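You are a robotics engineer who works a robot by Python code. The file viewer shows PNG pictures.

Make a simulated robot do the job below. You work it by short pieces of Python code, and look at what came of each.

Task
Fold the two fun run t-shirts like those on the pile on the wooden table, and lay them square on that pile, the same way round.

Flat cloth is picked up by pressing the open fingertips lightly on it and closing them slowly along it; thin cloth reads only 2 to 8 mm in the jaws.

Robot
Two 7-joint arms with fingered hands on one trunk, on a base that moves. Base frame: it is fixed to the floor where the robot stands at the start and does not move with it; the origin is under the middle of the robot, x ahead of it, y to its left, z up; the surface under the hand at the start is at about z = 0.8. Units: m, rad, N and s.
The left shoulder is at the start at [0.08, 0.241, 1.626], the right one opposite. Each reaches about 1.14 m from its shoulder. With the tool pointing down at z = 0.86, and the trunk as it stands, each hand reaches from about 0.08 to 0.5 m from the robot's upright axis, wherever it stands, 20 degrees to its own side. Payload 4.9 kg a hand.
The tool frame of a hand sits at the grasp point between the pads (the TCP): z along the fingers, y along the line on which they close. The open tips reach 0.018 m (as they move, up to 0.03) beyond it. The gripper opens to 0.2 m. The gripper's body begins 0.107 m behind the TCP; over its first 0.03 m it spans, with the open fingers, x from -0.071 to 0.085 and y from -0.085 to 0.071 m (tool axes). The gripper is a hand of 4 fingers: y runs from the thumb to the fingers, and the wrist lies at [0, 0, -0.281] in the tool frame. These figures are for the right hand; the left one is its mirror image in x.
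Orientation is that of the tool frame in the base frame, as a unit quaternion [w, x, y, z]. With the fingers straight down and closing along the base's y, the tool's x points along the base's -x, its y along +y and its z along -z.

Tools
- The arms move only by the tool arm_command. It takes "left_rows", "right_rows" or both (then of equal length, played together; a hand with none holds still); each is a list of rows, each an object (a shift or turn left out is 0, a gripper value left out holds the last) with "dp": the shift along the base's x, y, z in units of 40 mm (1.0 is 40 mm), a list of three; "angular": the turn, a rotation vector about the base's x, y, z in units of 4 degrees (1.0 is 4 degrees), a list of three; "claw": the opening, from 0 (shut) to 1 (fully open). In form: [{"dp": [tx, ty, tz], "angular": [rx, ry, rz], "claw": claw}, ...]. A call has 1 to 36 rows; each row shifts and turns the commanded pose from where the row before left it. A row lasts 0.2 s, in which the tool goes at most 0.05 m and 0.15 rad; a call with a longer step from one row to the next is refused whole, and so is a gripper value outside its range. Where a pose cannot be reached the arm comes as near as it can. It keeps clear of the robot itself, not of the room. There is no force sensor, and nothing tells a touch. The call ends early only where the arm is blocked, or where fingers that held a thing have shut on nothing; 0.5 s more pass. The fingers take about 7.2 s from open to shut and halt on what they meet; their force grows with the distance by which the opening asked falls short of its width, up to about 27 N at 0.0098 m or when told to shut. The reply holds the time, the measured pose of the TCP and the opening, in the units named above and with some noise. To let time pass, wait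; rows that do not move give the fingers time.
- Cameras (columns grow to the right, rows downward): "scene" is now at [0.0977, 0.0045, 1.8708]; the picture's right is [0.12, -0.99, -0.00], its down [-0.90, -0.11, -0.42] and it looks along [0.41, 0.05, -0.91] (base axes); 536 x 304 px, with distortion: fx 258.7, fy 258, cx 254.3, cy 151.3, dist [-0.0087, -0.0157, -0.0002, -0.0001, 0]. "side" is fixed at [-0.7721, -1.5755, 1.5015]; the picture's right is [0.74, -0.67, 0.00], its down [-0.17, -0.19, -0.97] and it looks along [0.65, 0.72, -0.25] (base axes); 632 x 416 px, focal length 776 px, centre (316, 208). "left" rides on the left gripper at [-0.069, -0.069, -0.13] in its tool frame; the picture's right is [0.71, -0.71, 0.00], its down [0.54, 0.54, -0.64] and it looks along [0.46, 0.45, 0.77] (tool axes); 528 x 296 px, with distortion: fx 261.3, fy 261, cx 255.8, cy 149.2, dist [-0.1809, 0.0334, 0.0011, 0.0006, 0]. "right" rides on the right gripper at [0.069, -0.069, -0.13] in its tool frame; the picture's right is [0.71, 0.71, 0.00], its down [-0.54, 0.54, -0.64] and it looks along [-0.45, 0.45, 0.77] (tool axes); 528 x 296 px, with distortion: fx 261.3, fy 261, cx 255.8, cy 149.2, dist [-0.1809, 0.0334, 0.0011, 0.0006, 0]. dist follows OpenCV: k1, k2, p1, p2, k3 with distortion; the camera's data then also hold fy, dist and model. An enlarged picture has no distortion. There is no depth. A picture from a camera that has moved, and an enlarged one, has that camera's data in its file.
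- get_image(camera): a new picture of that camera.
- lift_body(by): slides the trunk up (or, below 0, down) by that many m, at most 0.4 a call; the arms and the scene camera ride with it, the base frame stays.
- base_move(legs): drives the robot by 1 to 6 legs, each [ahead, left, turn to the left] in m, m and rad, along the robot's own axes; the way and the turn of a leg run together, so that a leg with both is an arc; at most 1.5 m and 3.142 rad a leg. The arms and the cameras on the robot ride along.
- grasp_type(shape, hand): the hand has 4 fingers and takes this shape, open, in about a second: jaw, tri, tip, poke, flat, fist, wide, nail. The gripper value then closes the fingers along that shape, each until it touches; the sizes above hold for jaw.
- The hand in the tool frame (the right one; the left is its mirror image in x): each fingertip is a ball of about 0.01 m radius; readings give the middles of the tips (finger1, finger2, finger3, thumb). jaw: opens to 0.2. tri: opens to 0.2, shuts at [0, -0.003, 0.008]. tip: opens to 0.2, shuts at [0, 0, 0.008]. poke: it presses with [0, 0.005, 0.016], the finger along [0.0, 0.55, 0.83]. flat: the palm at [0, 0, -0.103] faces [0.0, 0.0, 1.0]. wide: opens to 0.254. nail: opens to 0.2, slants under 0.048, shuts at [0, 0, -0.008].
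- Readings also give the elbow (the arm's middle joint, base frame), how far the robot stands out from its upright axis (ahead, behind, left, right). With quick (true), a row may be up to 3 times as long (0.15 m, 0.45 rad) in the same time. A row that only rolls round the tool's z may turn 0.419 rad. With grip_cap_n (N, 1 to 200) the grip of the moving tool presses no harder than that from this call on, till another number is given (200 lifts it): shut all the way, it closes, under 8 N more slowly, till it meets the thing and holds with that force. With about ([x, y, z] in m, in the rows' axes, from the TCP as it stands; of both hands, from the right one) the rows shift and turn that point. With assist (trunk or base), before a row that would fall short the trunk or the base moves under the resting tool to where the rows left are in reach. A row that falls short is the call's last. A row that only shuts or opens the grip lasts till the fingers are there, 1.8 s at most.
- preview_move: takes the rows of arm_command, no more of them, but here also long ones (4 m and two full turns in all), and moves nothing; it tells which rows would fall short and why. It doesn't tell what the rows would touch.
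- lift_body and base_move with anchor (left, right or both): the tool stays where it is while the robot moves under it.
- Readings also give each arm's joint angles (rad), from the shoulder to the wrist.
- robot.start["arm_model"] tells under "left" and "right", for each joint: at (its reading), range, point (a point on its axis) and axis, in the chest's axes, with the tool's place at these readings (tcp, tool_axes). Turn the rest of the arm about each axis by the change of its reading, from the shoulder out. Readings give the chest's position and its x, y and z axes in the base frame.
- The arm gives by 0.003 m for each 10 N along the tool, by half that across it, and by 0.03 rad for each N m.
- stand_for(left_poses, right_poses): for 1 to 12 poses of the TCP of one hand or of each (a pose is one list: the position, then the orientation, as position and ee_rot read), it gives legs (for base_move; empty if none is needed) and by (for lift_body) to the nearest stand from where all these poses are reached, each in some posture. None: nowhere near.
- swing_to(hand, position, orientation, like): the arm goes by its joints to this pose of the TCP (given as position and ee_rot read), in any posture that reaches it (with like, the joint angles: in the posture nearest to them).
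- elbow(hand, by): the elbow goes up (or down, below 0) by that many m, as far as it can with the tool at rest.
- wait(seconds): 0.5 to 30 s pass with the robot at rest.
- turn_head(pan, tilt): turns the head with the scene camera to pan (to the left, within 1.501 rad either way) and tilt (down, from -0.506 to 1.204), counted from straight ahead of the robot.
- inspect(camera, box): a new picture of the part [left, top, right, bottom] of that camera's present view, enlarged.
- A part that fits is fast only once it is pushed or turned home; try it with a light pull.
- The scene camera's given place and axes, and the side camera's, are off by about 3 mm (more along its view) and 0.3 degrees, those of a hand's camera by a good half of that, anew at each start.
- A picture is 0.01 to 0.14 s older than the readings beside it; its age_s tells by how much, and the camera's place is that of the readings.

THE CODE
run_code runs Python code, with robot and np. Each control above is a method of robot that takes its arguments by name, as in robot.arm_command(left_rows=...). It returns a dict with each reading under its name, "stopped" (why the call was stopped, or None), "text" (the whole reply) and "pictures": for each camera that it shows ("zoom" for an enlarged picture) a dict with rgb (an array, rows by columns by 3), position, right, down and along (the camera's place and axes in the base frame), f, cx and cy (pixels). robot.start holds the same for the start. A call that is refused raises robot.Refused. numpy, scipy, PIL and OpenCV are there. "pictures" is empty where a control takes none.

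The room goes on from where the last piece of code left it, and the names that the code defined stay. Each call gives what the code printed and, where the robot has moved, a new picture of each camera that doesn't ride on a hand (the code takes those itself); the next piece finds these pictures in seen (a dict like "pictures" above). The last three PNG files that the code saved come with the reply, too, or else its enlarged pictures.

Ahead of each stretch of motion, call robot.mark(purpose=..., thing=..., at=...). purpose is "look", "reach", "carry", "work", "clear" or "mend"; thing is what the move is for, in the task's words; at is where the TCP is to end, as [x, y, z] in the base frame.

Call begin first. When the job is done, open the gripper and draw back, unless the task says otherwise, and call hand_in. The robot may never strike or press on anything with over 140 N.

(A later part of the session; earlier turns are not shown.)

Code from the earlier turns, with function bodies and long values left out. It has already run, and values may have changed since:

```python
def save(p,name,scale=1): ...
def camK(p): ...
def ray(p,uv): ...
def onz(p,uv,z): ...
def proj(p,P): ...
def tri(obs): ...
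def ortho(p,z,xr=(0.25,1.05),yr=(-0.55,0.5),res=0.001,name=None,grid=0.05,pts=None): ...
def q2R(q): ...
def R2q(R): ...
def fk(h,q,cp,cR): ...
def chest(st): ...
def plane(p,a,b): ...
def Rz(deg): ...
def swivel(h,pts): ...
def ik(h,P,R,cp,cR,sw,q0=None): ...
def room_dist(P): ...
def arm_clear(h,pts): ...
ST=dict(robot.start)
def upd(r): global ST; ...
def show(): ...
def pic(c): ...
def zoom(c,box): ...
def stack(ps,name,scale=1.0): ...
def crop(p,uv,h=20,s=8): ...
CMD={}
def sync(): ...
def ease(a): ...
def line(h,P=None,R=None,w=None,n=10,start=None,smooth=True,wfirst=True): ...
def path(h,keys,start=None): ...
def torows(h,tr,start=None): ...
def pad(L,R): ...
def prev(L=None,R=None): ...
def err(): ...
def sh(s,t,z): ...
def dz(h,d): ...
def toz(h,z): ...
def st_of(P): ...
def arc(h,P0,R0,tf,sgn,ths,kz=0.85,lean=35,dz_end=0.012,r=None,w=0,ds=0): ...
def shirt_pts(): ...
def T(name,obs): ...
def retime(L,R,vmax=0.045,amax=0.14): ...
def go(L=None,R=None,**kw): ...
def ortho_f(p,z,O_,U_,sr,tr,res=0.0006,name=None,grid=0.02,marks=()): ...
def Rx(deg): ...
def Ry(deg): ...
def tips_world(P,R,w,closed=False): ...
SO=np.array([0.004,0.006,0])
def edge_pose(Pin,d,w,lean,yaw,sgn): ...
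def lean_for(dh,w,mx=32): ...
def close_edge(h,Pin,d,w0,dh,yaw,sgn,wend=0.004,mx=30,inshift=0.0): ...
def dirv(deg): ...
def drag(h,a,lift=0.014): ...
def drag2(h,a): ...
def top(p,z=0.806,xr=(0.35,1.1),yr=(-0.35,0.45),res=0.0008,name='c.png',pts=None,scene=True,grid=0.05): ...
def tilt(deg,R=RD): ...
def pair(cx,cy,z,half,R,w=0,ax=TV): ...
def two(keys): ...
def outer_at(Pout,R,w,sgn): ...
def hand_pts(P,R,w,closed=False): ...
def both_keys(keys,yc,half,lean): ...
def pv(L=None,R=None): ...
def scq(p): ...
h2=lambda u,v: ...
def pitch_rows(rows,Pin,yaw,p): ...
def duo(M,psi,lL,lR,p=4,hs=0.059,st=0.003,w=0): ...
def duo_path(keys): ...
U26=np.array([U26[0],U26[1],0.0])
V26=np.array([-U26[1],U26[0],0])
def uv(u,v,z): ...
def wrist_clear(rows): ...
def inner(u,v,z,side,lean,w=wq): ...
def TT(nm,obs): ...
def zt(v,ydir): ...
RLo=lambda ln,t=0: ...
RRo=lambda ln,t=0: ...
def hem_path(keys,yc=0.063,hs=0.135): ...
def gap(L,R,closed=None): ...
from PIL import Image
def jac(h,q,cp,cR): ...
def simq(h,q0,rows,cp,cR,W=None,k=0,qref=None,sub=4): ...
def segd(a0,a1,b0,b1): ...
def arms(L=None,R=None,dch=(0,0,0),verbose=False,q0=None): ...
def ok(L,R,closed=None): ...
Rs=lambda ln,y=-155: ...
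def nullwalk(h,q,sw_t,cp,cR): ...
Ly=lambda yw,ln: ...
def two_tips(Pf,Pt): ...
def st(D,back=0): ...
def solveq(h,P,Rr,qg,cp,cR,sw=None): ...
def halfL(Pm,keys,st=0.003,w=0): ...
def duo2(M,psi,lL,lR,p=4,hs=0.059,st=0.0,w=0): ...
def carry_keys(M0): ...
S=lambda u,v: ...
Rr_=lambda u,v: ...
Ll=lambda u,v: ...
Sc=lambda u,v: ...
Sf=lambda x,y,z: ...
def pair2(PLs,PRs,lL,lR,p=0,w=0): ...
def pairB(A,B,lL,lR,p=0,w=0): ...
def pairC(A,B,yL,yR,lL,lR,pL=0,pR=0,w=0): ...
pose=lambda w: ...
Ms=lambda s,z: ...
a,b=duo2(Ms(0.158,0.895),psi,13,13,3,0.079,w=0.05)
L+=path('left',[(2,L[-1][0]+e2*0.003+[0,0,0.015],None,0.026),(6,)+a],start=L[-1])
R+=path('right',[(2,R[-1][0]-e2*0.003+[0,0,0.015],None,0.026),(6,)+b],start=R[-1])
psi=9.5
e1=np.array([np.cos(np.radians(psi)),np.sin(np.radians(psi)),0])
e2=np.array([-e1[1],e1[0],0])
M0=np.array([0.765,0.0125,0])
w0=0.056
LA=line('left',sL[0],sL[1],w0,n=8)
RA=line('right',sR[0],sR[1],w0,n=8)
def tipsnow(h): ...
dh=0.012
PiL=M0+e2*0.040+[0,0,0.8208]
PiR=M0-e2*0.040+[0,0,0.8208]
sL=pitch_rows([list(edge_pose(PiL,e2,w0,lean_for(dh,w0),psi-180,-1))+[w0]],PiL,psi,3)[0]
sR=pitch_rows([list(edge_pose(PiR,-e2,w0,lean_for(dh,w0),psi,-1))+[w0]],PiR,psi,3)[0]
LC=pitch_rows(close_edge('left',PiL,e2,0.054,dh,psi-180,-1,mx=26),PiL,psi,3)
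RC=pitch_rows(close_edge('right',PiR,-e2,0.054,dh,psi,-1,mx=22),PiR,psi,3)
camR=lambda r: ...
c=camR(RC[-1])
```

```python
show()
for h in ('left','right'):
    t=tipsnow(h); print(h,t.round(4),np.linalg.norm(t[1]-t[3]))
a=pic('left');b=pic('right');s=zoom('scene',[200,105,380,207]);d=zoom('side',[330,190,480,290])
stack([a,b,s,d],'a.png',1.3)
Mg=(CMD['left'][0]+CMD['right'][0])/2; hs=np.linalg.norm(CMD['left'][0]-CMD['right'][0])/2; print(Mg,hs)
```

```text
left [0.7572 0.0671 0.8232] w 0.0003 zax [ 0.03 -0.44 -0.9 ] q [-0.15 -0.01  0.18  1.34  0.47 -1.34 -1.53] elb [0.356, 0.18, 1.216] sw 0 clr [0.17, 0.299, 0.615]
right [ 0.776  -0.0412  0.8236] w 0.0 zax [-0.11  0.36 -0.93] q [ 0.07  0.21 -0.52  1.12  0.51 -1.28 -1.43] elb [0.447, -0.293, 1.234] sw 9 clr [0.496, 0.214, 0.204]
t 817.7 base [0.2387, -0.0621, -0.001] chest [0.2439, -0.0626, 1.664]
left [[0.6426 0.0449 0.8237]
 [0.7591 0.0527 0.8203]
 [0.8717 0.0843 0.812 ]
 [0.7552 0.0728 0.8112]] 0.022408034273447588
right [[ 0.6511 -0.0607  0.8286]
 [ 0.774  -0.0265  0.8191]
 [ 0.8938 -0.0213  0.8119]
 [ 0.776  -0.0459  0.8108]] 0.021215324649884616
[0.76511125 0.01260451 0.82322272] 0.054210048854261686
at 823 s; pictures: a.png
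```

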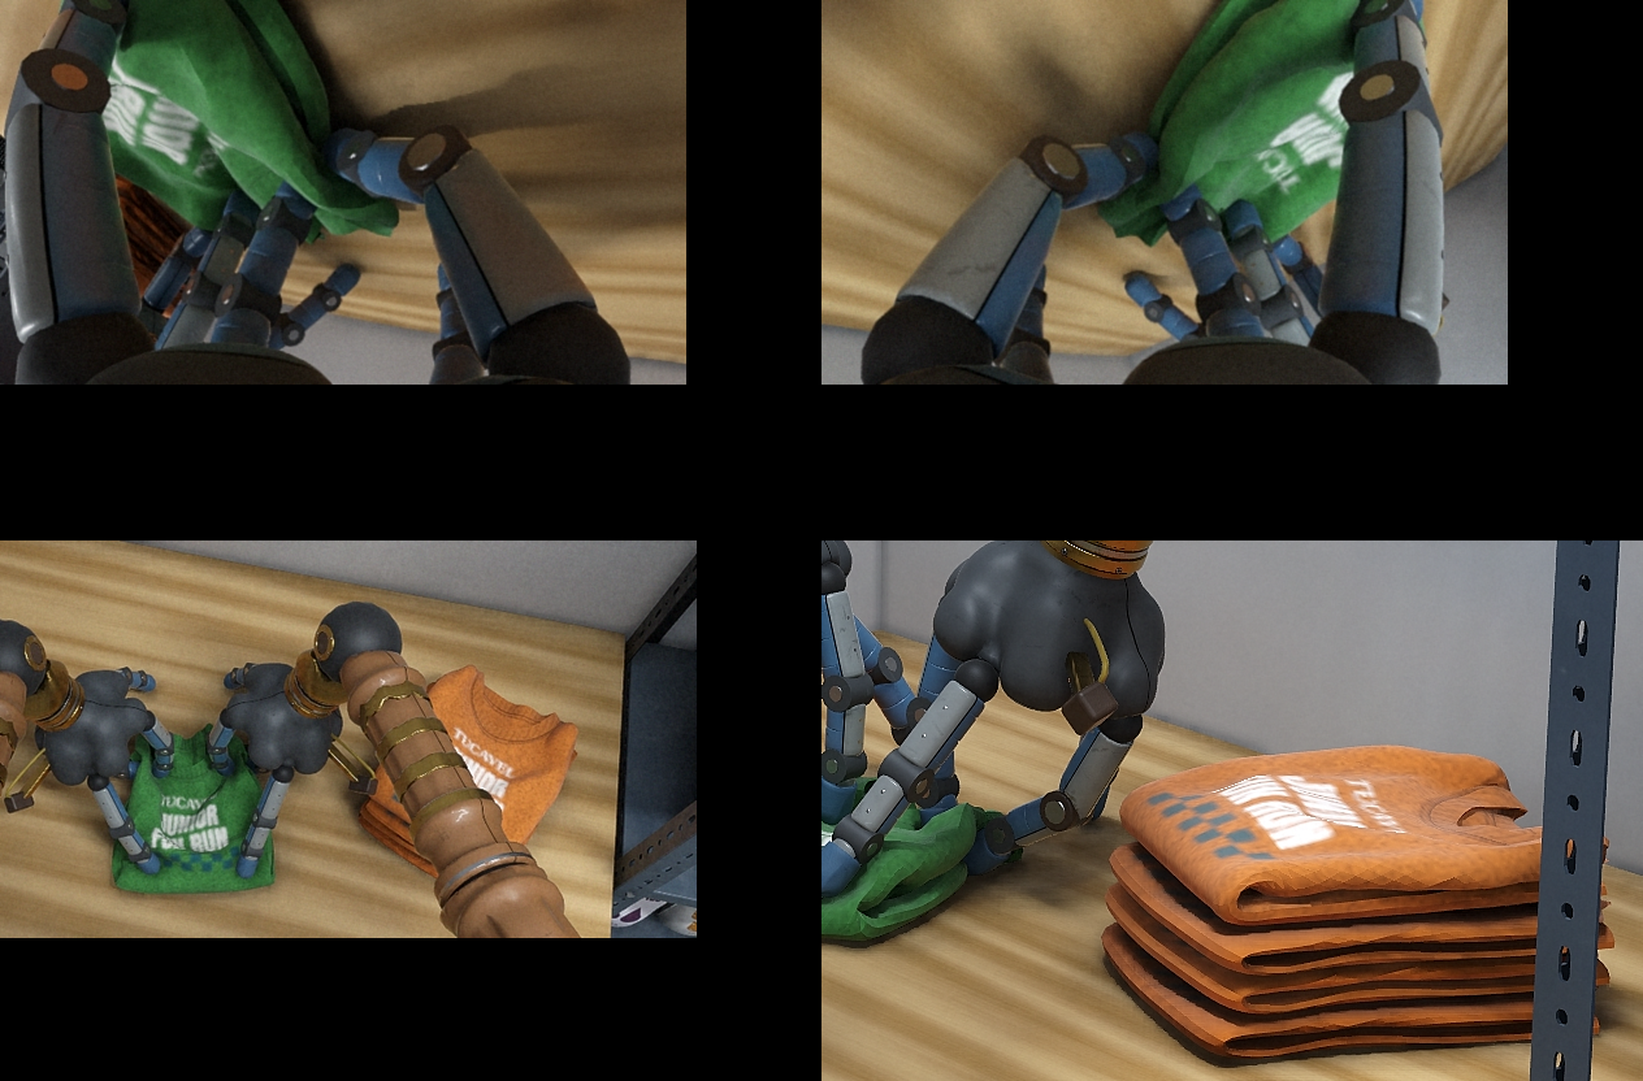

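```python
Q=Rz(9.5); ex=Q.apply([1,0,0])
M1=Mg+np.array([0,0,0.03]); M2=Mg-0.012*ex+np.array([0,0,0.075])
L,R=duo_path([(3,duo2(M1,9.5,26,22,3,0.0545)),(6,duo2(M2,9.0,26,22,2,0.056))])
print(len(L))
if ok(L,R):
    robot.mark(purpose='carry',thing='green fun run t-shirt',at=[float(x) for x in R[-1][0]])
    go(L,R); show()
    for h in ('left','right'):
        t=tipsnow(h); print(h,np.linalg.norm(t[1]-t[3]))
    a=pic('left');b=pic('right');s=zoom('scene',[200,105,380,207]);d=zoom('side',[300,180,450,280])
    stack([a,b,s,d],'a.png',1.3)
```

```text
6
hand gap 0.044 at 0 walls/shelf [0.235 0.179 0.336]
every row is in reach
  left arm clr [0.172 0.295 0.613] sw -0..1 end 1 q end [-0.16 -0.08  0.17  1.59  0.47 -1.49 -1.44] elb [0.324 0.186 1.215] jmargin 0.52 (j6)
  right arm clr [0.498 0.211 0.203] sw 5..9 end 5 q end [ 0.13  0.11 -0.51  1.41  0.44 -1.47 -1.38] elb [ 0.405 -0.293  1.224] jmargin 0.54 (j6)
  arm-arm 0.102 at 0
left [0.7457 0.0667 0.8978] w 0.0003 zax [ 0.03 -0.43 -0.9 ] q [-0.16 -0.09  0.17  1.6   0.46 -1.49 -1.44] elb [0.323, 0.184, 1.215] sw 1 clr [0.173, 0.313, 0.615]
right [ 0.7636 -0.0449  0.8973] w 0.0 zax [-0.09  0.36 -0.93] q [ 0.12  0.11 -0.5   1.42  0.43 -1.47 -1.37] elb [0.404, -0.295, 1.223] sw 4 clr [0.502, 0.23, 0.215]
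t 827.6 base [0.2387, -0.0621, -0.001] chest [0.244, -0.0624, 1.664]
left 0.022408034273447563
right 0.021215324649884553
at 828 s; pictures: scene, side, a.png
```

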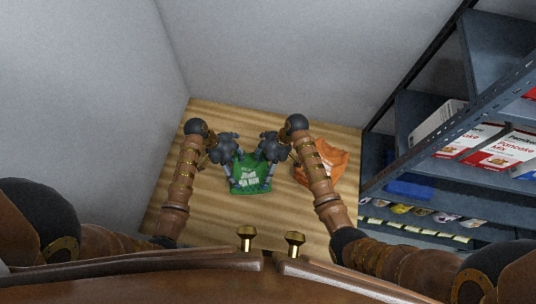

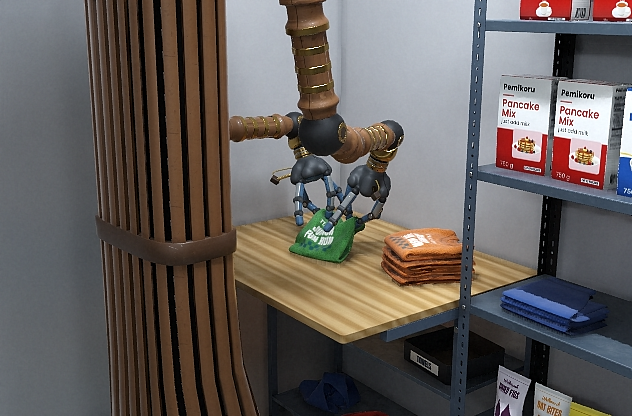

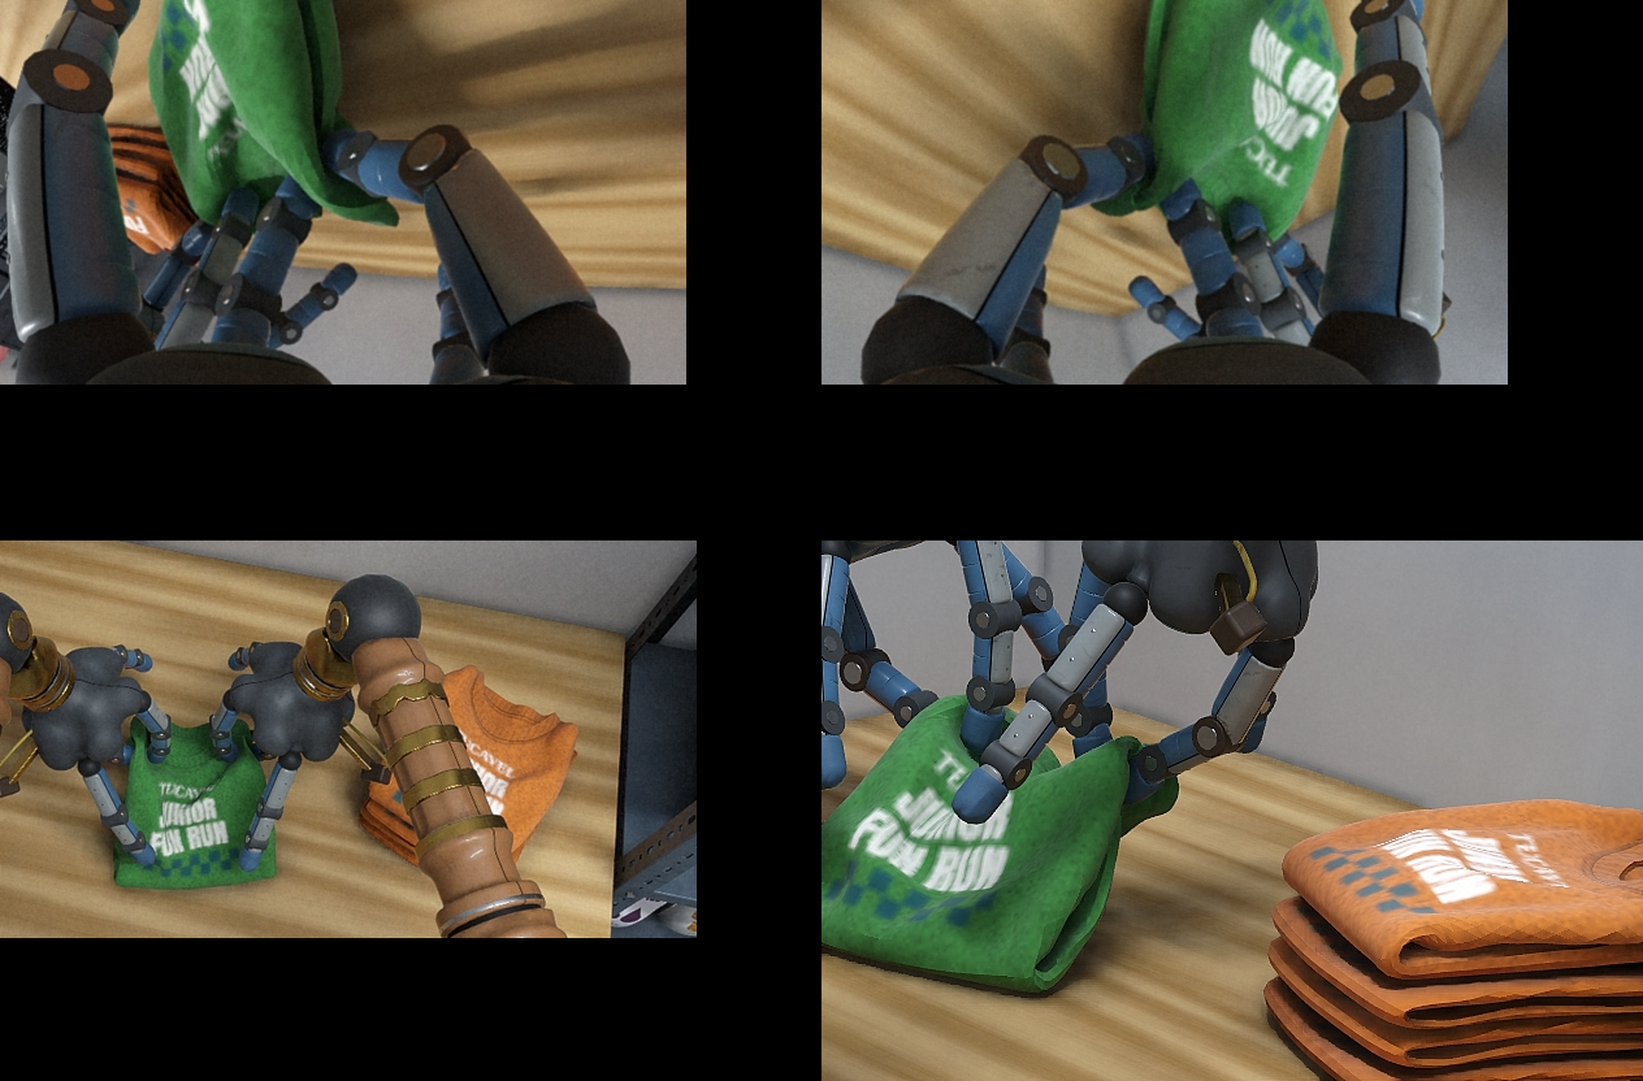

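```python
keys=[(5,duo2([0.735,0.008,0.96],7,27,21,0,0.0565)),(10,duo2([0.72,0.0,1.03],2,27,20,-2,0.057))]
L,R=duo_path(keys)
print(len(L))
if ok(L,R):
    robot.mark(purpose='carry',thing='green fun run t-shirt',at=[float(x) for x in R[-1][0]])
    go(L,R); show()
    for h in ('left','right'):
        t=tipsnow(h); print(h,np.linalg.norm(t[1]-t[3]),ST[h+'_fingertips'])
    a=pic('left');b=pic('right');s=zoom('scene',[200,105,380,207]);d=zoom('side',[260,140,440,260])
    stack([a,b,s,d],'a.png',1.3)
```

```text
10
hand gap 0.048 at 0 walls/shelf [0.237 0.191 0.32 ]
every row is in reach
  left arm clr [0.174 0.312 0.611] sw 1..2 end 2 q end [-0.17 -0.15  0.16  1.97  0.5  -1.74 -1.42] elb [0.295 0.191 1.215] jmargin 0.26 (j6)
  right arm clr [0.505 0.23  0.214] sw -2..4 end -2 q end [ 0.15 -0.06 -0.48  1.91  0.3  -1.71 -1.22] elb [ 0.33  -0.284  1.216] jmargin 0.29 (j6)
  arm-arm 0.106 at 9
left [0.7191 0.0579 1.0301] w 0.0003 zax [ 0.05 -0.45 -0.89] q [-0.17 -0.15  0.16  1.98  0.5  -1.75 -1.43] elb [0.294, 0.189, 1.216] sw 2 clr [0.18, 0.342, 0.613]
right [ 0.7241 -0.057   1.0294] w 0.0 zax [ 0.02  0.35 -0.94] q [ 0.14 -0.06 -0.48  1.92  0.3  -1.72 -1.21] elb [0.331, -0.287, 1.216] sw -2 clr [0.516, 0.3, 0.241]
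t 830.1 base [0.2387, -0.0621, -0.001] chest [0.2433, -0.0624, 1.664]
left 0.02152905014161099 [[-0.1167, 0.0006, 0.0057], [-0.0002, 0.0109, 0.0094], [0.1153, -0.0004, 0.0055], [-0.0004, -0.0106, 0.0083]]
right 0.021215324649884626 [[0.1265, 0.0001, 0.0021], [-0.0006, 0.0121, 0.0097], [-0.1152, 0.0007, 0.0064], [0.0001, -0.0091, 0.0101]]
at 831 s; pictures: scene, side, a.png
```

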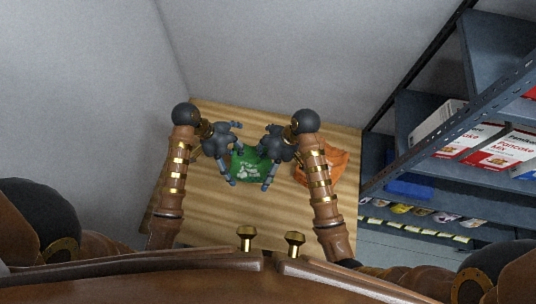

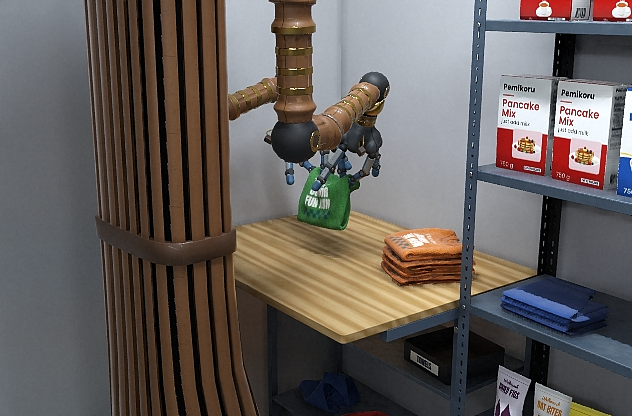

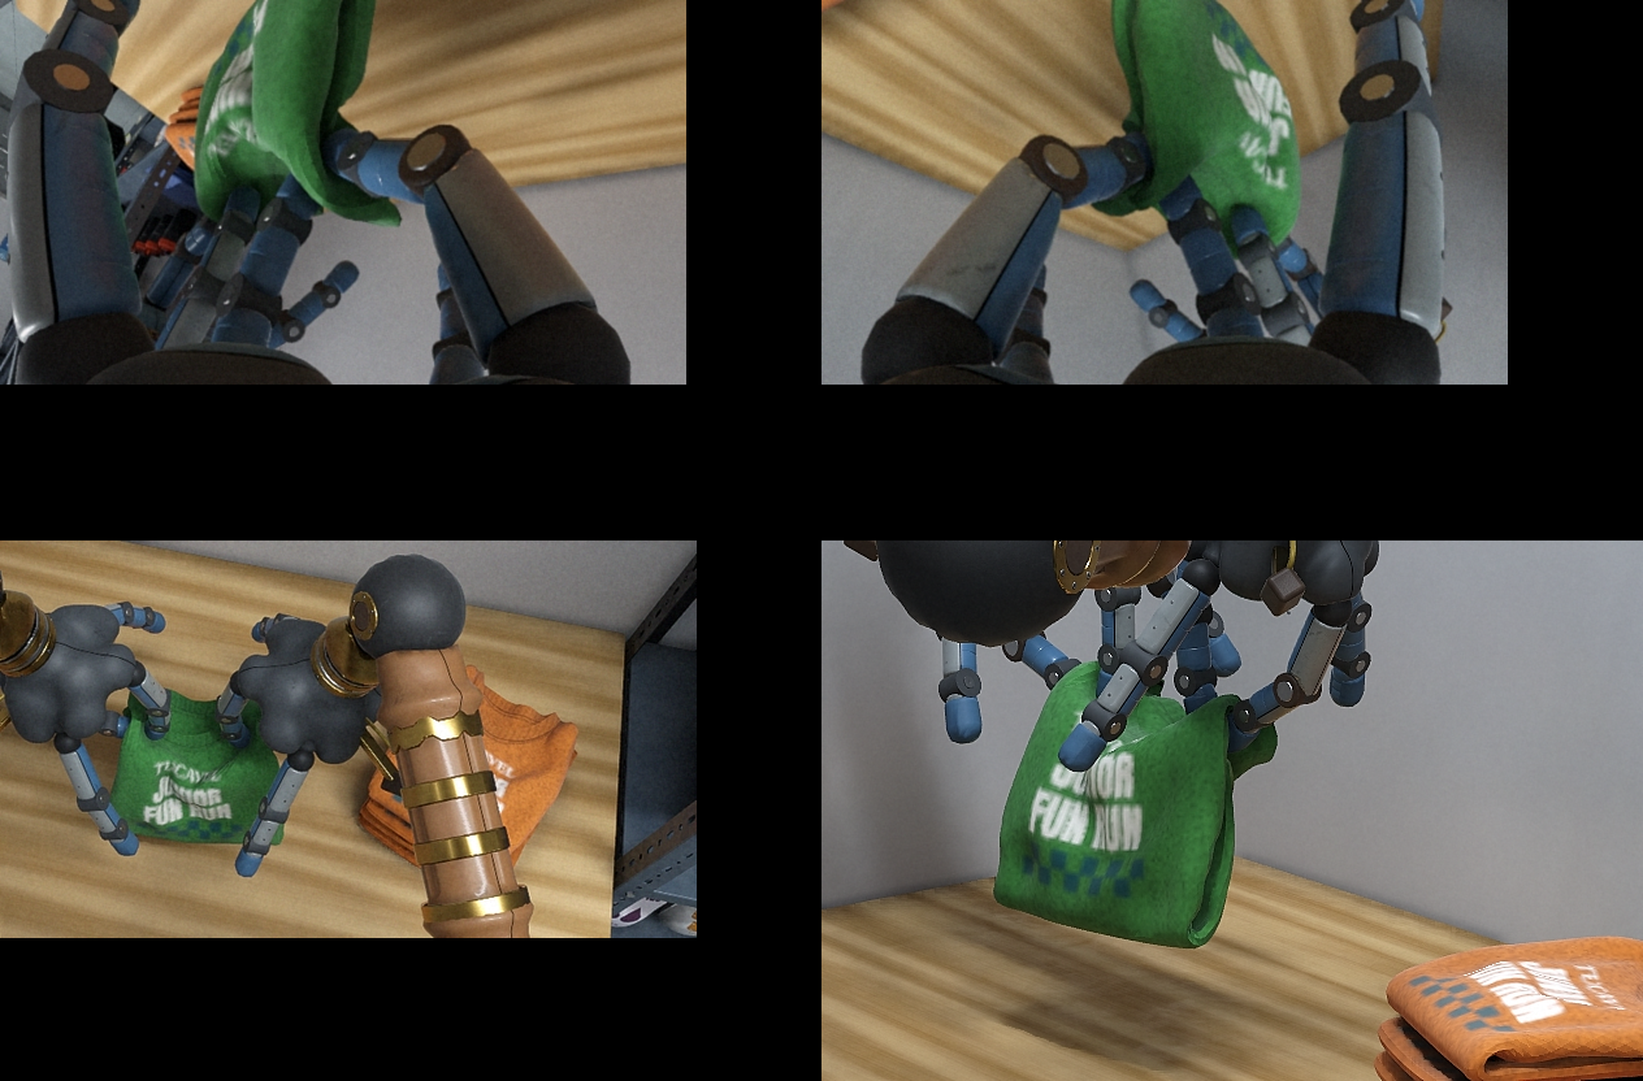

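```python
print(SO)
s2=dict(s); s2['position']=np.array(s['position'])-SO
print(s['rgb'].shape,d['rgb'].shape)
print(tri([(s2,(217,231)),(d,(290,308))]))
print(tri([(s2,(86,226)),(d,(136,275))]))
s3=zoom('scene',[215,140,285,190]); d3=zoom('side',[285,160,365,240])
stack([s3,d3],'a.png',1.6); print(s3['rgb'].shape,d3['rgb'].shape)
```

```text
[0.004 0.006 0.   ]
(306, 536, 3) (416, 632, 3)
(array([ 0.66082926, -0.09814184,  0.90832163]), [0.00012103407719171569, 0.00012103407719136693])
(array([0.65051366, 0.0799219 , 0.90077736]), [0.0018832559009671656, 0.001883255900967201])
(306, 536, 3) (416, 632, 3)
at 831 s; pictures: none, as the robot has not moved
```

View a.png

```text
The path a.png is not an absolute path, it should start with `/`. Maybe you meant /a.png?
```

```python
stack([s3,d3],'b.png',1.5)
```

```text
at 831 s; pictures: b.png
```

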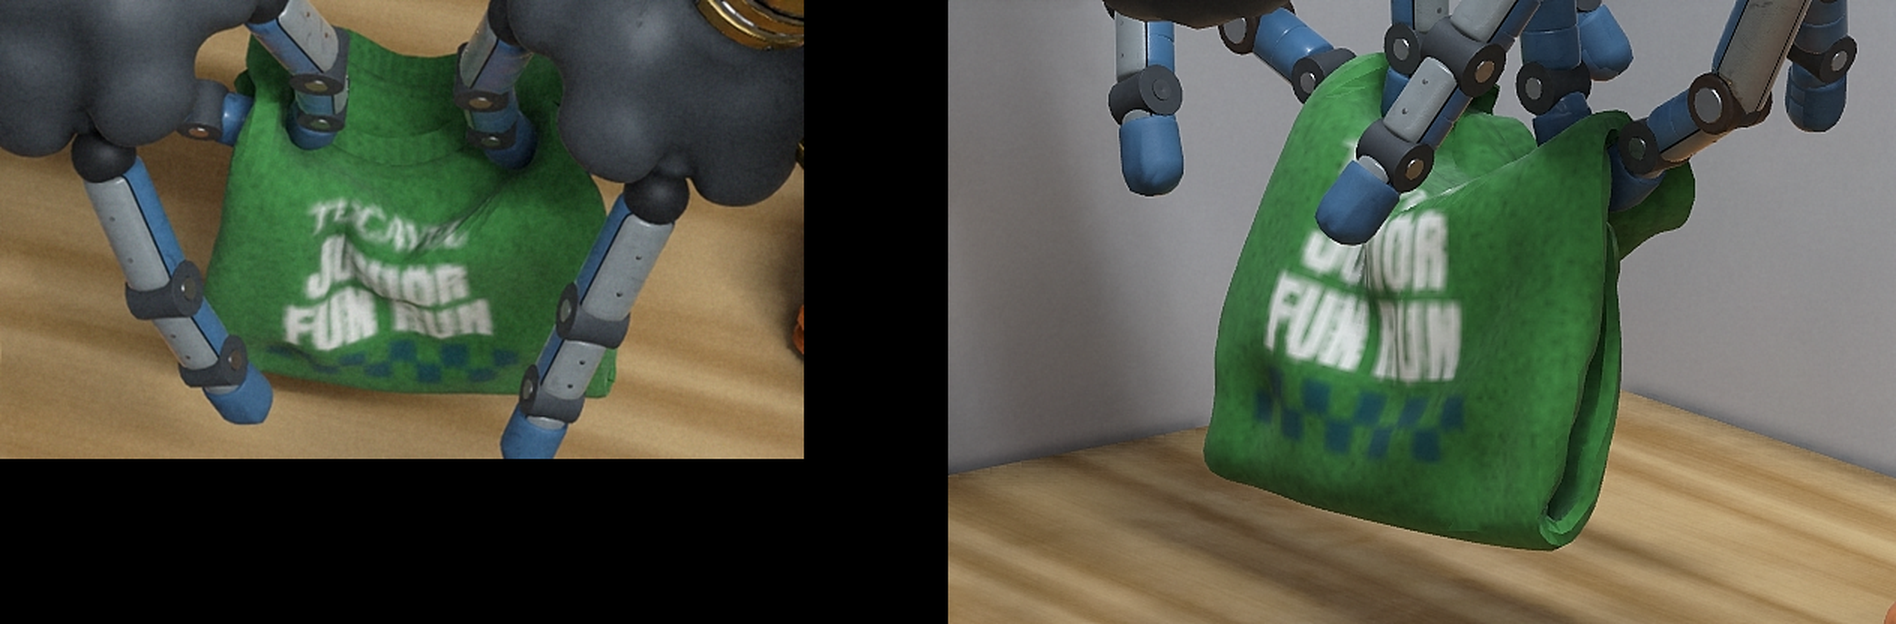

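```python
keys=[(8,duo2([0.73,-0.13,1.06],-14,26,14,-3,0.057)),(17,duo2(uv(0.808,0.073,1.052),-26.5,27,9,-2,0.057))]
L,R=duo_path(keys)
print(len(L)); print(ok(L,R))
```

```text
17
hand gap 0.038 at 16 walls/shelf [0.249 0.156 0.063]
every row is in reach
  left arm clr [0.185 0.185 0.32 ] sw -0..2 end 2 q end [-0.46  0.33 -0.09  1.45  0.5  -1.69 -1.41] elb [0.481 0.095 1.254] jmargin 0.21 (j6)
  right arm clr [0.52  0.29  0.055] sw -4..-1 end -1 q end [ 0.37 -0.1  -0.17  2.05  0.13 -1.87 -1.27] elb [ 0.314 -0.293  1.216] jmargin 0.14 (j6)
  arm-arm 0.080 at 16
True
at 831 s; pictures: scene, side
```

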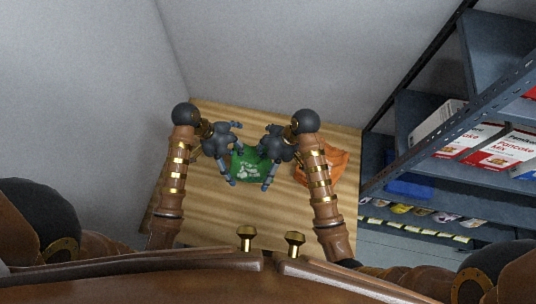

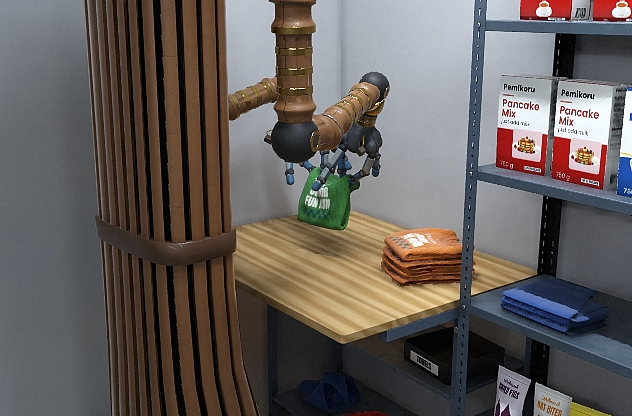

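```python
robot.mark(purpose='carry',thing='green fun run t-shirt',at=[float(x) for x in R[-1][0]])
go(L,R); show()
for h in ('left','right'):
    t=tipsnow(h); print(h,np.linalg.norm(t[1]-t[3]))
a=pic('left');b=pic('right');s=zoom('scene',[270,125,370,200]);d=zoom('side',[350,170,490,290])
stack([a,b,s,d],'a.png',1.4); print(s['rgb'].shape,d['rgb'].shape)
```

```text
left [ 0.7847 -0.2368  1.0518] w 0.0003 zax [-0.17 -0.42 -0.89] q [-0.44  0.31 -0.11  1.48  0.5  -1.7  -1.4 ] elb [0.478, 0.098, 1.251] sw 2 clr [0.196, 0.19, 0.322]
right [ 0.7343 -0.3396  1.0508] w 0.0 zax [ 0.1   0.13 -0.99] q [ 0.34 -0.11 -0.15  2.06  0.13 -1.87 -1.25] elb [0.312, -0.295, 1.215] sw -1 clr [0.676, 0.293, 0.057]
t 835.3 base [0.2387, -0.0621, -0.001] chest [0.2446, -0.0649, 1.664]
left 0.022416288720481726
right 0.020248456731316606
(306, 536, 3) (416, 632, 3)
at 836 s; pictures: scene, side, a.png
```

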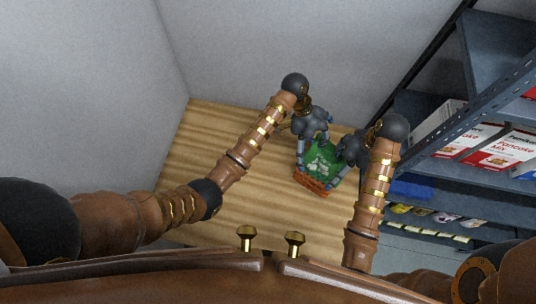

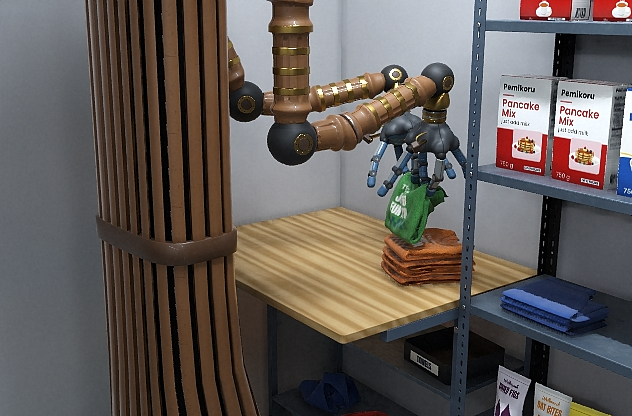

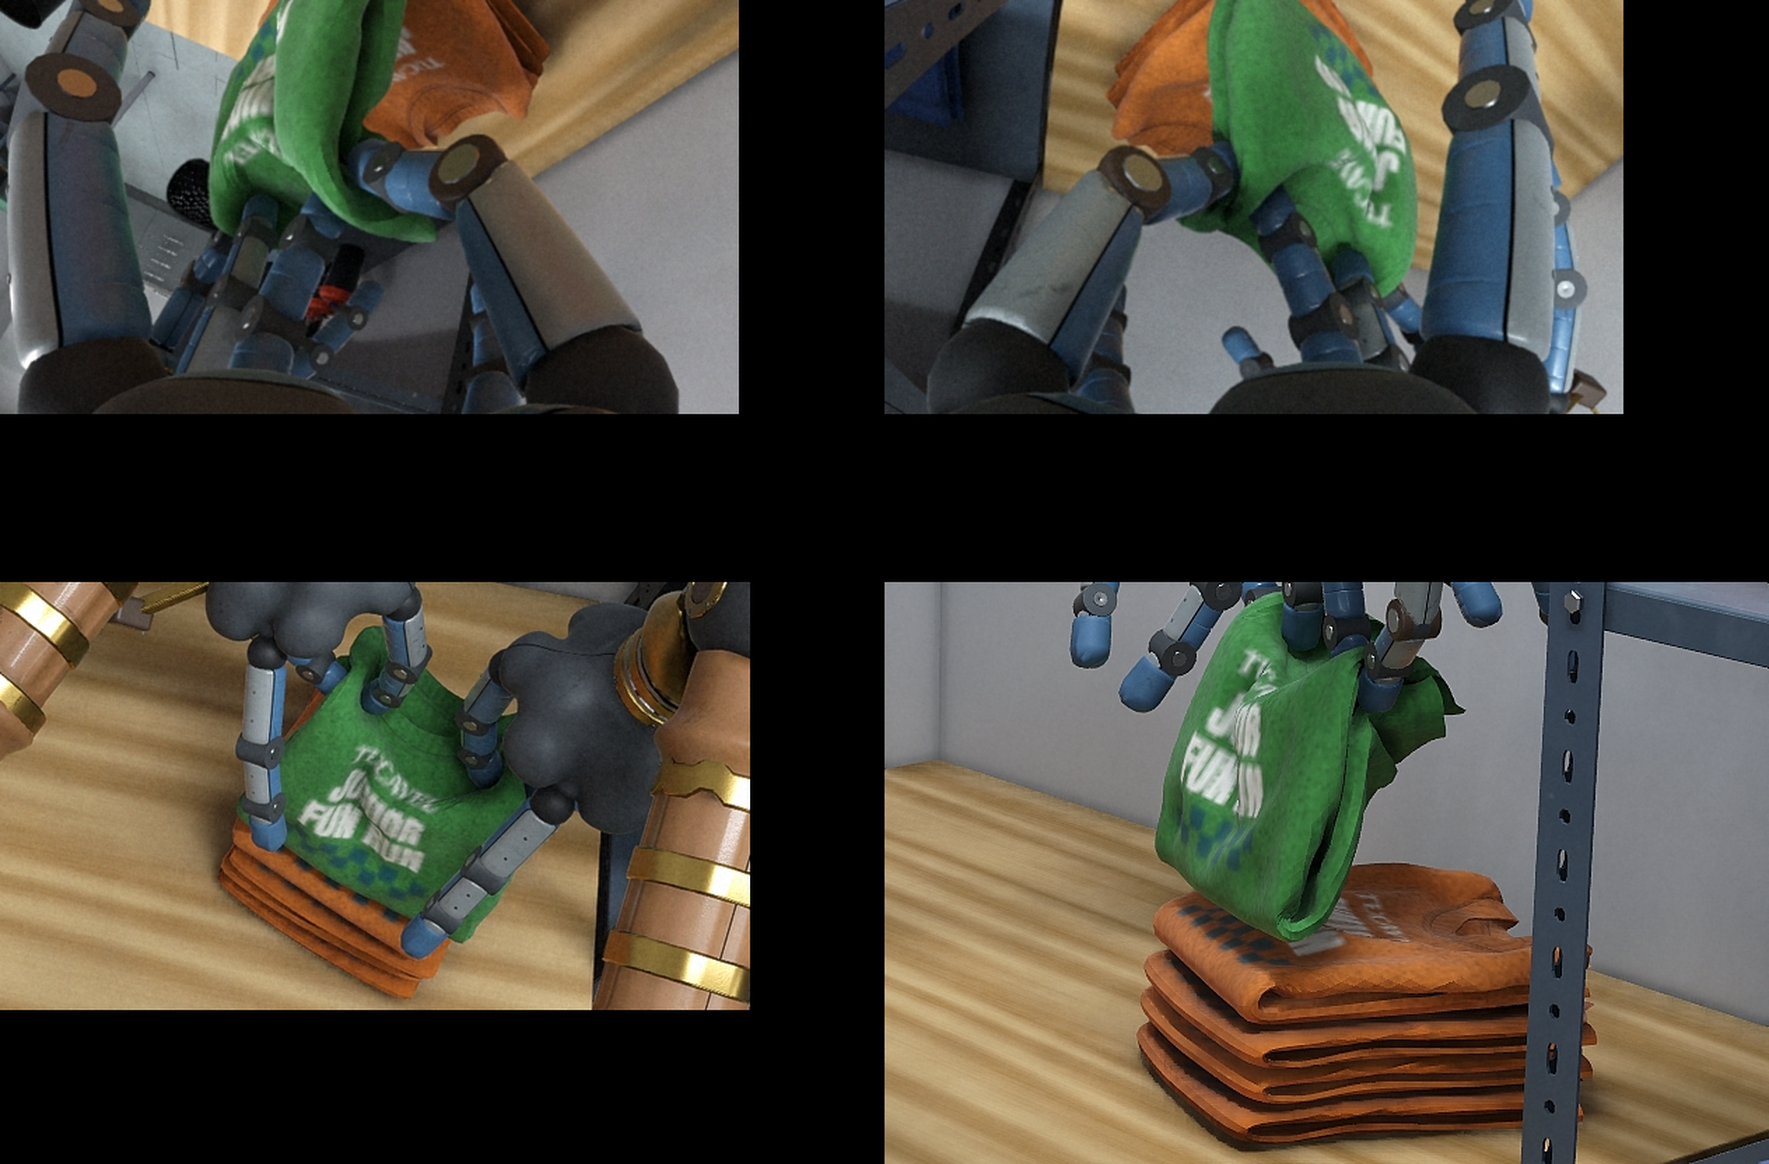

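```python
s2=dict(s); s2['position']=np.array(s['position'])-SO
def UV(P): return np.round([P@U26,P@V26,P[2]],4)
for n,o in dict(gR=((328.6,255),(291,252)),gL=((170,164),(196,196)),oR=((308.6,283),(269,302)),oL=((166,181),(193,243)),pR=((292,296),(258,398)),pL=((158,207),(181,328))).items():
    P,e=tri([(s2,o[0]),(d,o[1])]); print(n,UV(P),np.round(e,4))
for h in('left','right'): print(UV(np.array(ST[h+'_position'])))
```

```text
gR [ 0.7497 -0.0186  0.9229] [0.0025 0.0025]
gL [0.7475 0.1581 0.9186] [0.0012 0.0012]
oR [ 0.731  -0.019   0.8856] [0.0049 0.0049]
oL [0.7446 0.155  0.8809] [0.0012 0.0012]
pR [ 0.7314 -0.0163  0.8125] [0.0008 0.0008]
pL [0.7381 0.1526 0.8123] [0.0041 0.0041]
[0.8091 0.1312 1.0518]
[0.8089 0.0167 1.0508]
at 836 s; pictures: none, as the robot has not moved
```

```python
vv=0.072
keys=[(2,duo2(uv(0.806,vv,1.022),-26.3,27,9,-1,0.057)),(4,duo2(uv(0.826,vv,1.0),-26.3,28,8,1,0.057)),(7,duo2(uv(0.857,vv-0.001,0.972),-26.2,28,7,4,0.057)),(10,duo2(uv(0.879,vv-0.002,0.947),-26,29,6,6,0.0575)),(12,duo2(uv(0.885,vv-0.002,0.932),-26,29,6,7,0.058))]
L,R=duo_path(keys)
print(len(L)); print(ok(L,R))
```

```text
12
hand gap 0.036 at 6 walls/shelf [0.539 0.087 0.031]
every row is in reach
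  left arm clr [0.196 0.076 0.285] sw 2..4 end 4 q end [-0.49  0.78 -0.08  0.39  0.59 -1.3  -1.66] elb [0.621 0.014 1.376] jmargin 0.34 (j6)
  right arm clr [0.676 0.173 0.021] sw -1..1 end 1 q end [ 0.34  0.13 -0.14  1.5   0.15 -1.72 -1.31] elb [ 0.413 -0.332  1.226] jmargin 0.16 (j6)
  arm-arm 0.077 at 6
False
at 836 s; pictures: scene, side
```

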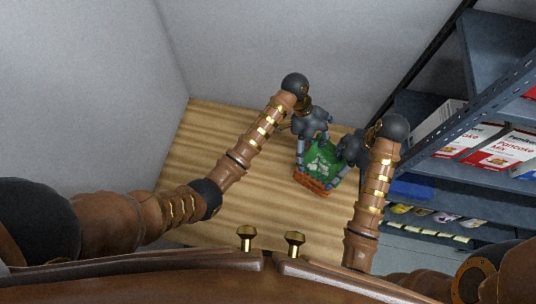

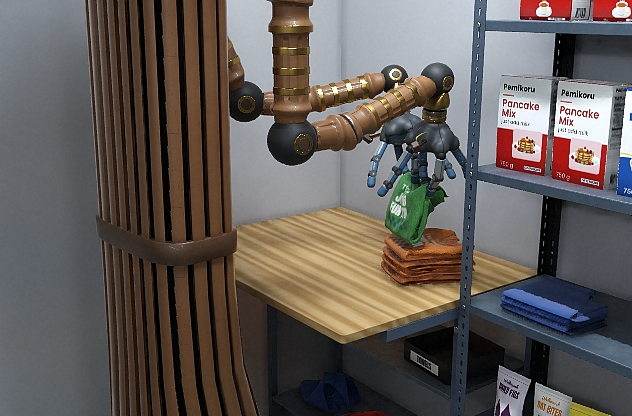

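```python
keys=[(2,duo2(uv(0.806,vv,1.022),-26.3,27,9,-1,0.057)),(4,duo2(uv(0.826,vv,1.0),-26.3,28,8,0,0.057)),(7,duo2(uv(0.857,vv-0.001,0.972),-26.2,29,6,2,0.057)),(10,duo2(uv(0.879,vv-0.002,0.948),-26,30,4.5,3.5,0.0575)),(12,duo2(uv(0.884,vv-0.002,0.935),-26,30,4.5,4,0.058))]
L,R=duo_path(keys)
g1=gap(L,R); t=pv(L,R); print(t); arms(L,R)
cp,cR=chest(ST); c=arm_clear('right',fk('right',arms.Q['right'],cp,cR)[0]); print(c)
if g1 and t.startswith('every') and min(c)>0.028:
    robot.mark(purpose='carry',thing='green fun run t-shirt',at=[float(x) for x in R[-1][0]])
    go(L,R); show()
    for h in ('left','right'):
        t=tipsnow(h); print(h,np.linalg.norm(t[1]-t[3]))
    a=pic('left');b=pic('right');s=zoom('scene',[270,125,370,200]);d=zoom('side',[360,190,490,290])
    stack([a,b,s,d],'a.png',1.4)
```

```text
hand gap 0.036 at 8 walls/shelf [0.539 0.087 0.036]
every row is in reach
  left arm clr [0.196 0.088 0.294] sw 2..3 end 3 q end [-0.47  0.68 -0.08  0.59  0.59 -1.33 -1.64] elb [0.595 0.033 1.342] jmargin 0.34 (j6)
  right arm clr [0.676 0.185 0.034] sw -1..1 end 1 q end [ 0.33  0.1  -0.15  1.55  0.11 -1.69 -1.29] elb [ 0.4   -0.326  1.224] jmargin 0.16 (j6)
  arm-arm 0.077 at 9
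[0.676, 0.185, 0.034]
left [ 0.8518 -0.2714  0.9343] w 0.0003 zax [-0.27 -0.42 -0.87] q [-0.46  0.64 -0.09  0.66  0.59 -1.36 -1.62] elb [0.587, 0.039, 1.33] sw 4 clr [0.196, 0.092, 0.296]
right [ 0.8014 -0.3767  0.9342] w 0.0 zax [-0.03  0.1  -0.99] q [ 0.32  0.09 -0.14  1.57  0.11 -1.7  -1.29] elb [0.397, -0.325, 1.222] sw 1 clr [0.677, 0.188, 0.035]
t 839.0 base [0.2387, -0.0621, -0.001] chest [0.246, -0.0654, 1.664]
left 0.021230638238168918
right 0.021328150412072765
at 840 s; pictures: scene, side, a.png
```

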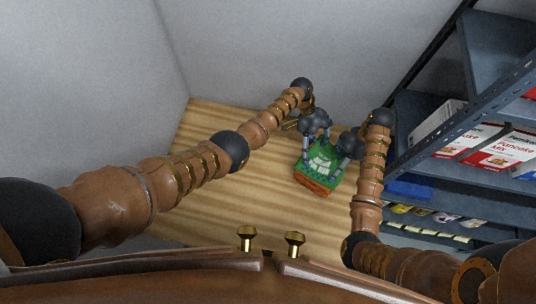

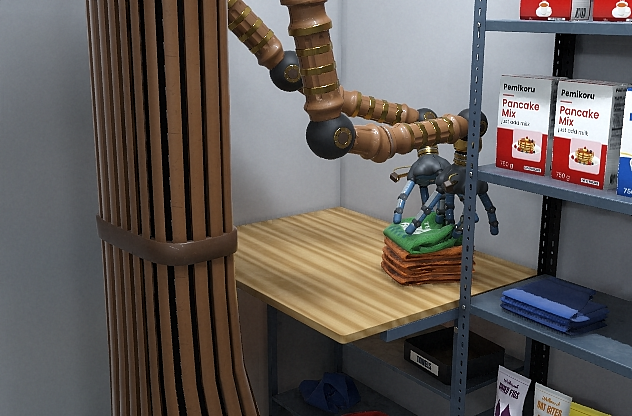

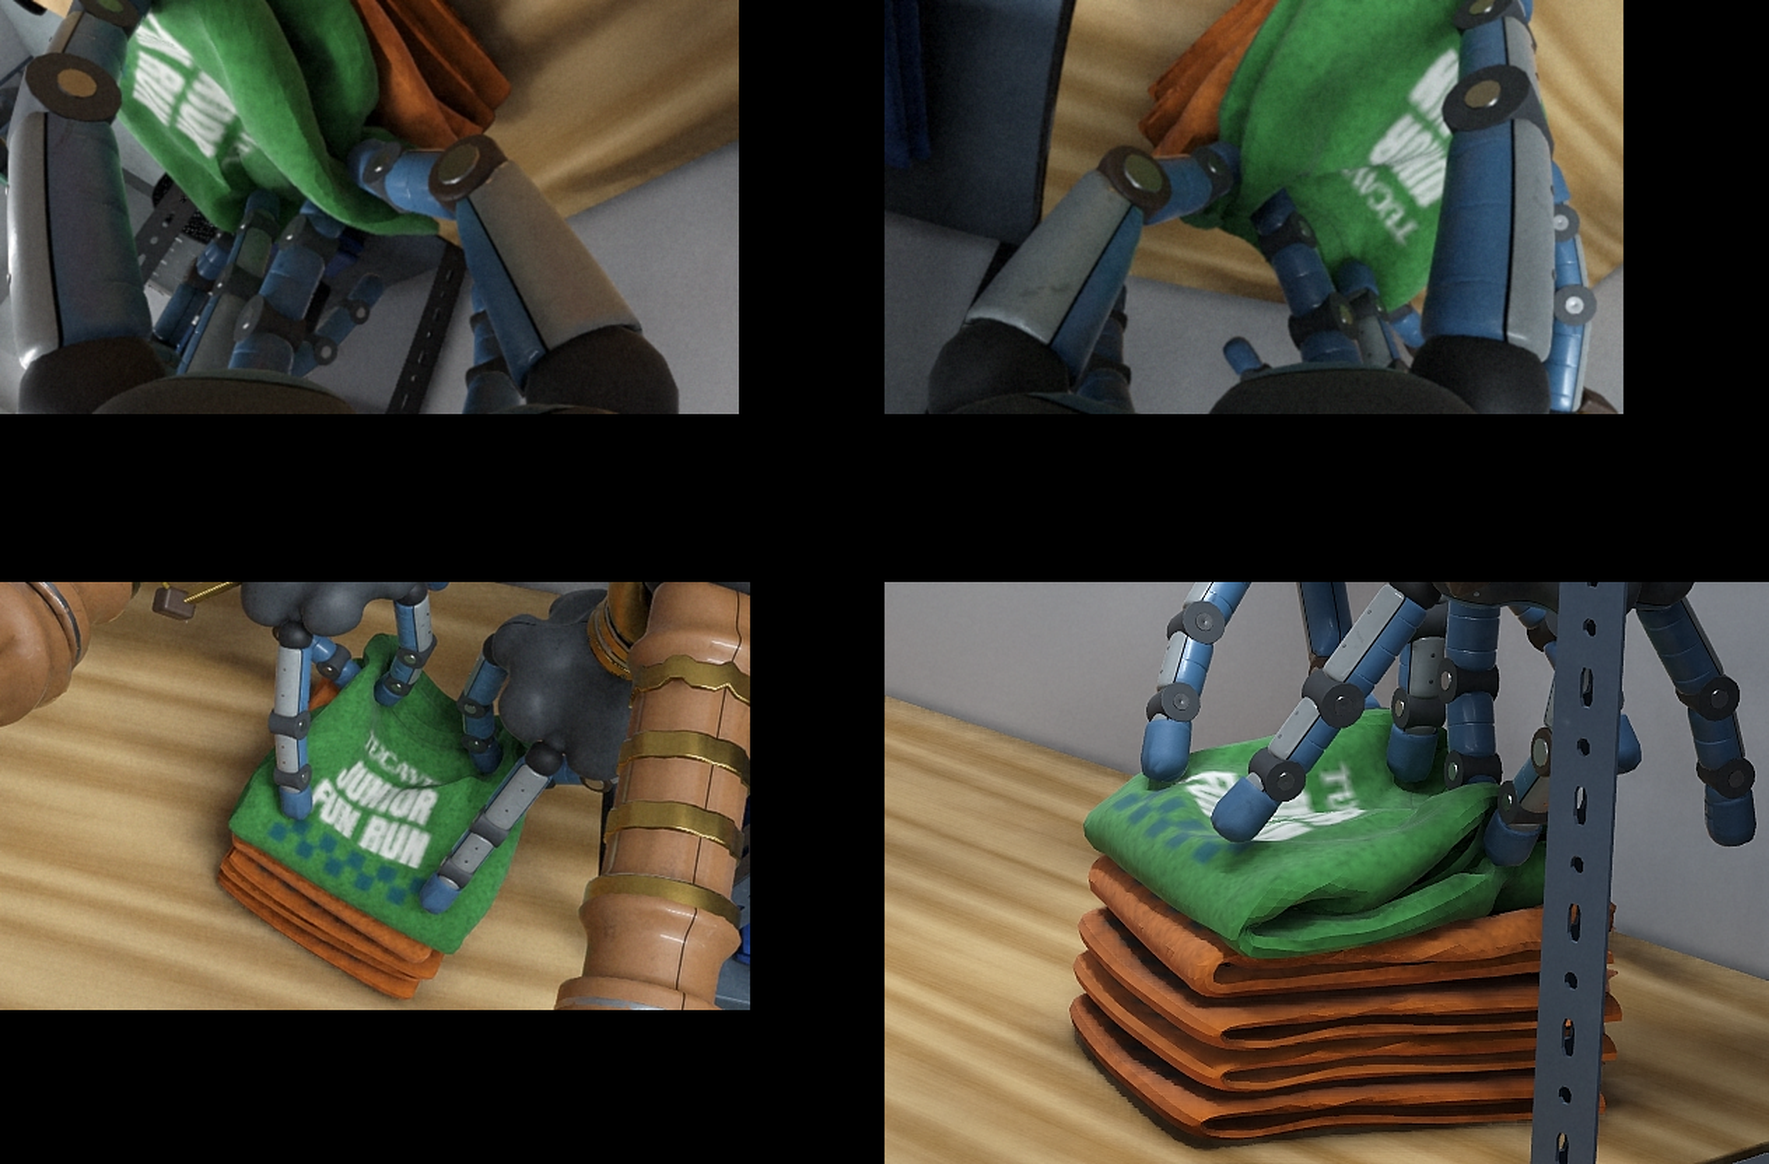

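```python
s2=dict(s); s2['position']=np.array(s['position'])-SO
for n,o in dict(gR=((324,266),(256,258)),gL=((164,176),(144,174)),oR=((308.6,283),(236,285)),oL=((166,184),(147,210)),pR=((292,296),(232,385)),pL=((158,207),(134,310))).items():
    P,e=tri([(s2,o[0]),(d,o[1])]); print(n,UV(P),np.round(e,4))
for h in('left','right'): print(UV(np.array(ST[h+'_position'])), [UV(t) for t in tipsnow(h)])
s3=zoom('scene',[290,135,355,200])
pts=[uv(u,v,0.92) for u in (0.737,0.952) for v in (0.0685-0.0875,0.0685+0.0875)]
top(s3,0.92,(0.58,0.98),(-0.5,-0.1),0.0005,'c.png',pts=pts)
```

```text
gR [ 0.7451 -0.0215  0.9003] [0.0005 0.0005]
gL [0.7411 0.1576 0.9036] [0.0003 0.0003]
oR [ 0.731  -0.0188  0.8825] [0.0032 0.0032]
oL [0.7431 0.1533 0.8803] [0.0007 0.0007]
pR [ 0.7327 -0.0166  0.8176] [0.0018 0.0018]
pL [0.7386 0.1526 0.8126] [0.004 0.004]
[0.8846 0.1295 0.9343] [array([0.7678, 0.1263, 0.9373]), array([0.8846, 0.1161, 0.9323]), array([0.9993, 0.1269, 0.9218]), array([0.8829, 0.1347, 0.9221])]
[0.8854 0.0127 0.9342] [array([0.7591, 0.0132, 0.9409]), array([0.8833, 0.0246, 0.9251]), array([0.9999, 0.0137, 0.9199]), array([0.8855, 0.0034, 0.9237])]
at 842 s; pictures: c.png
```

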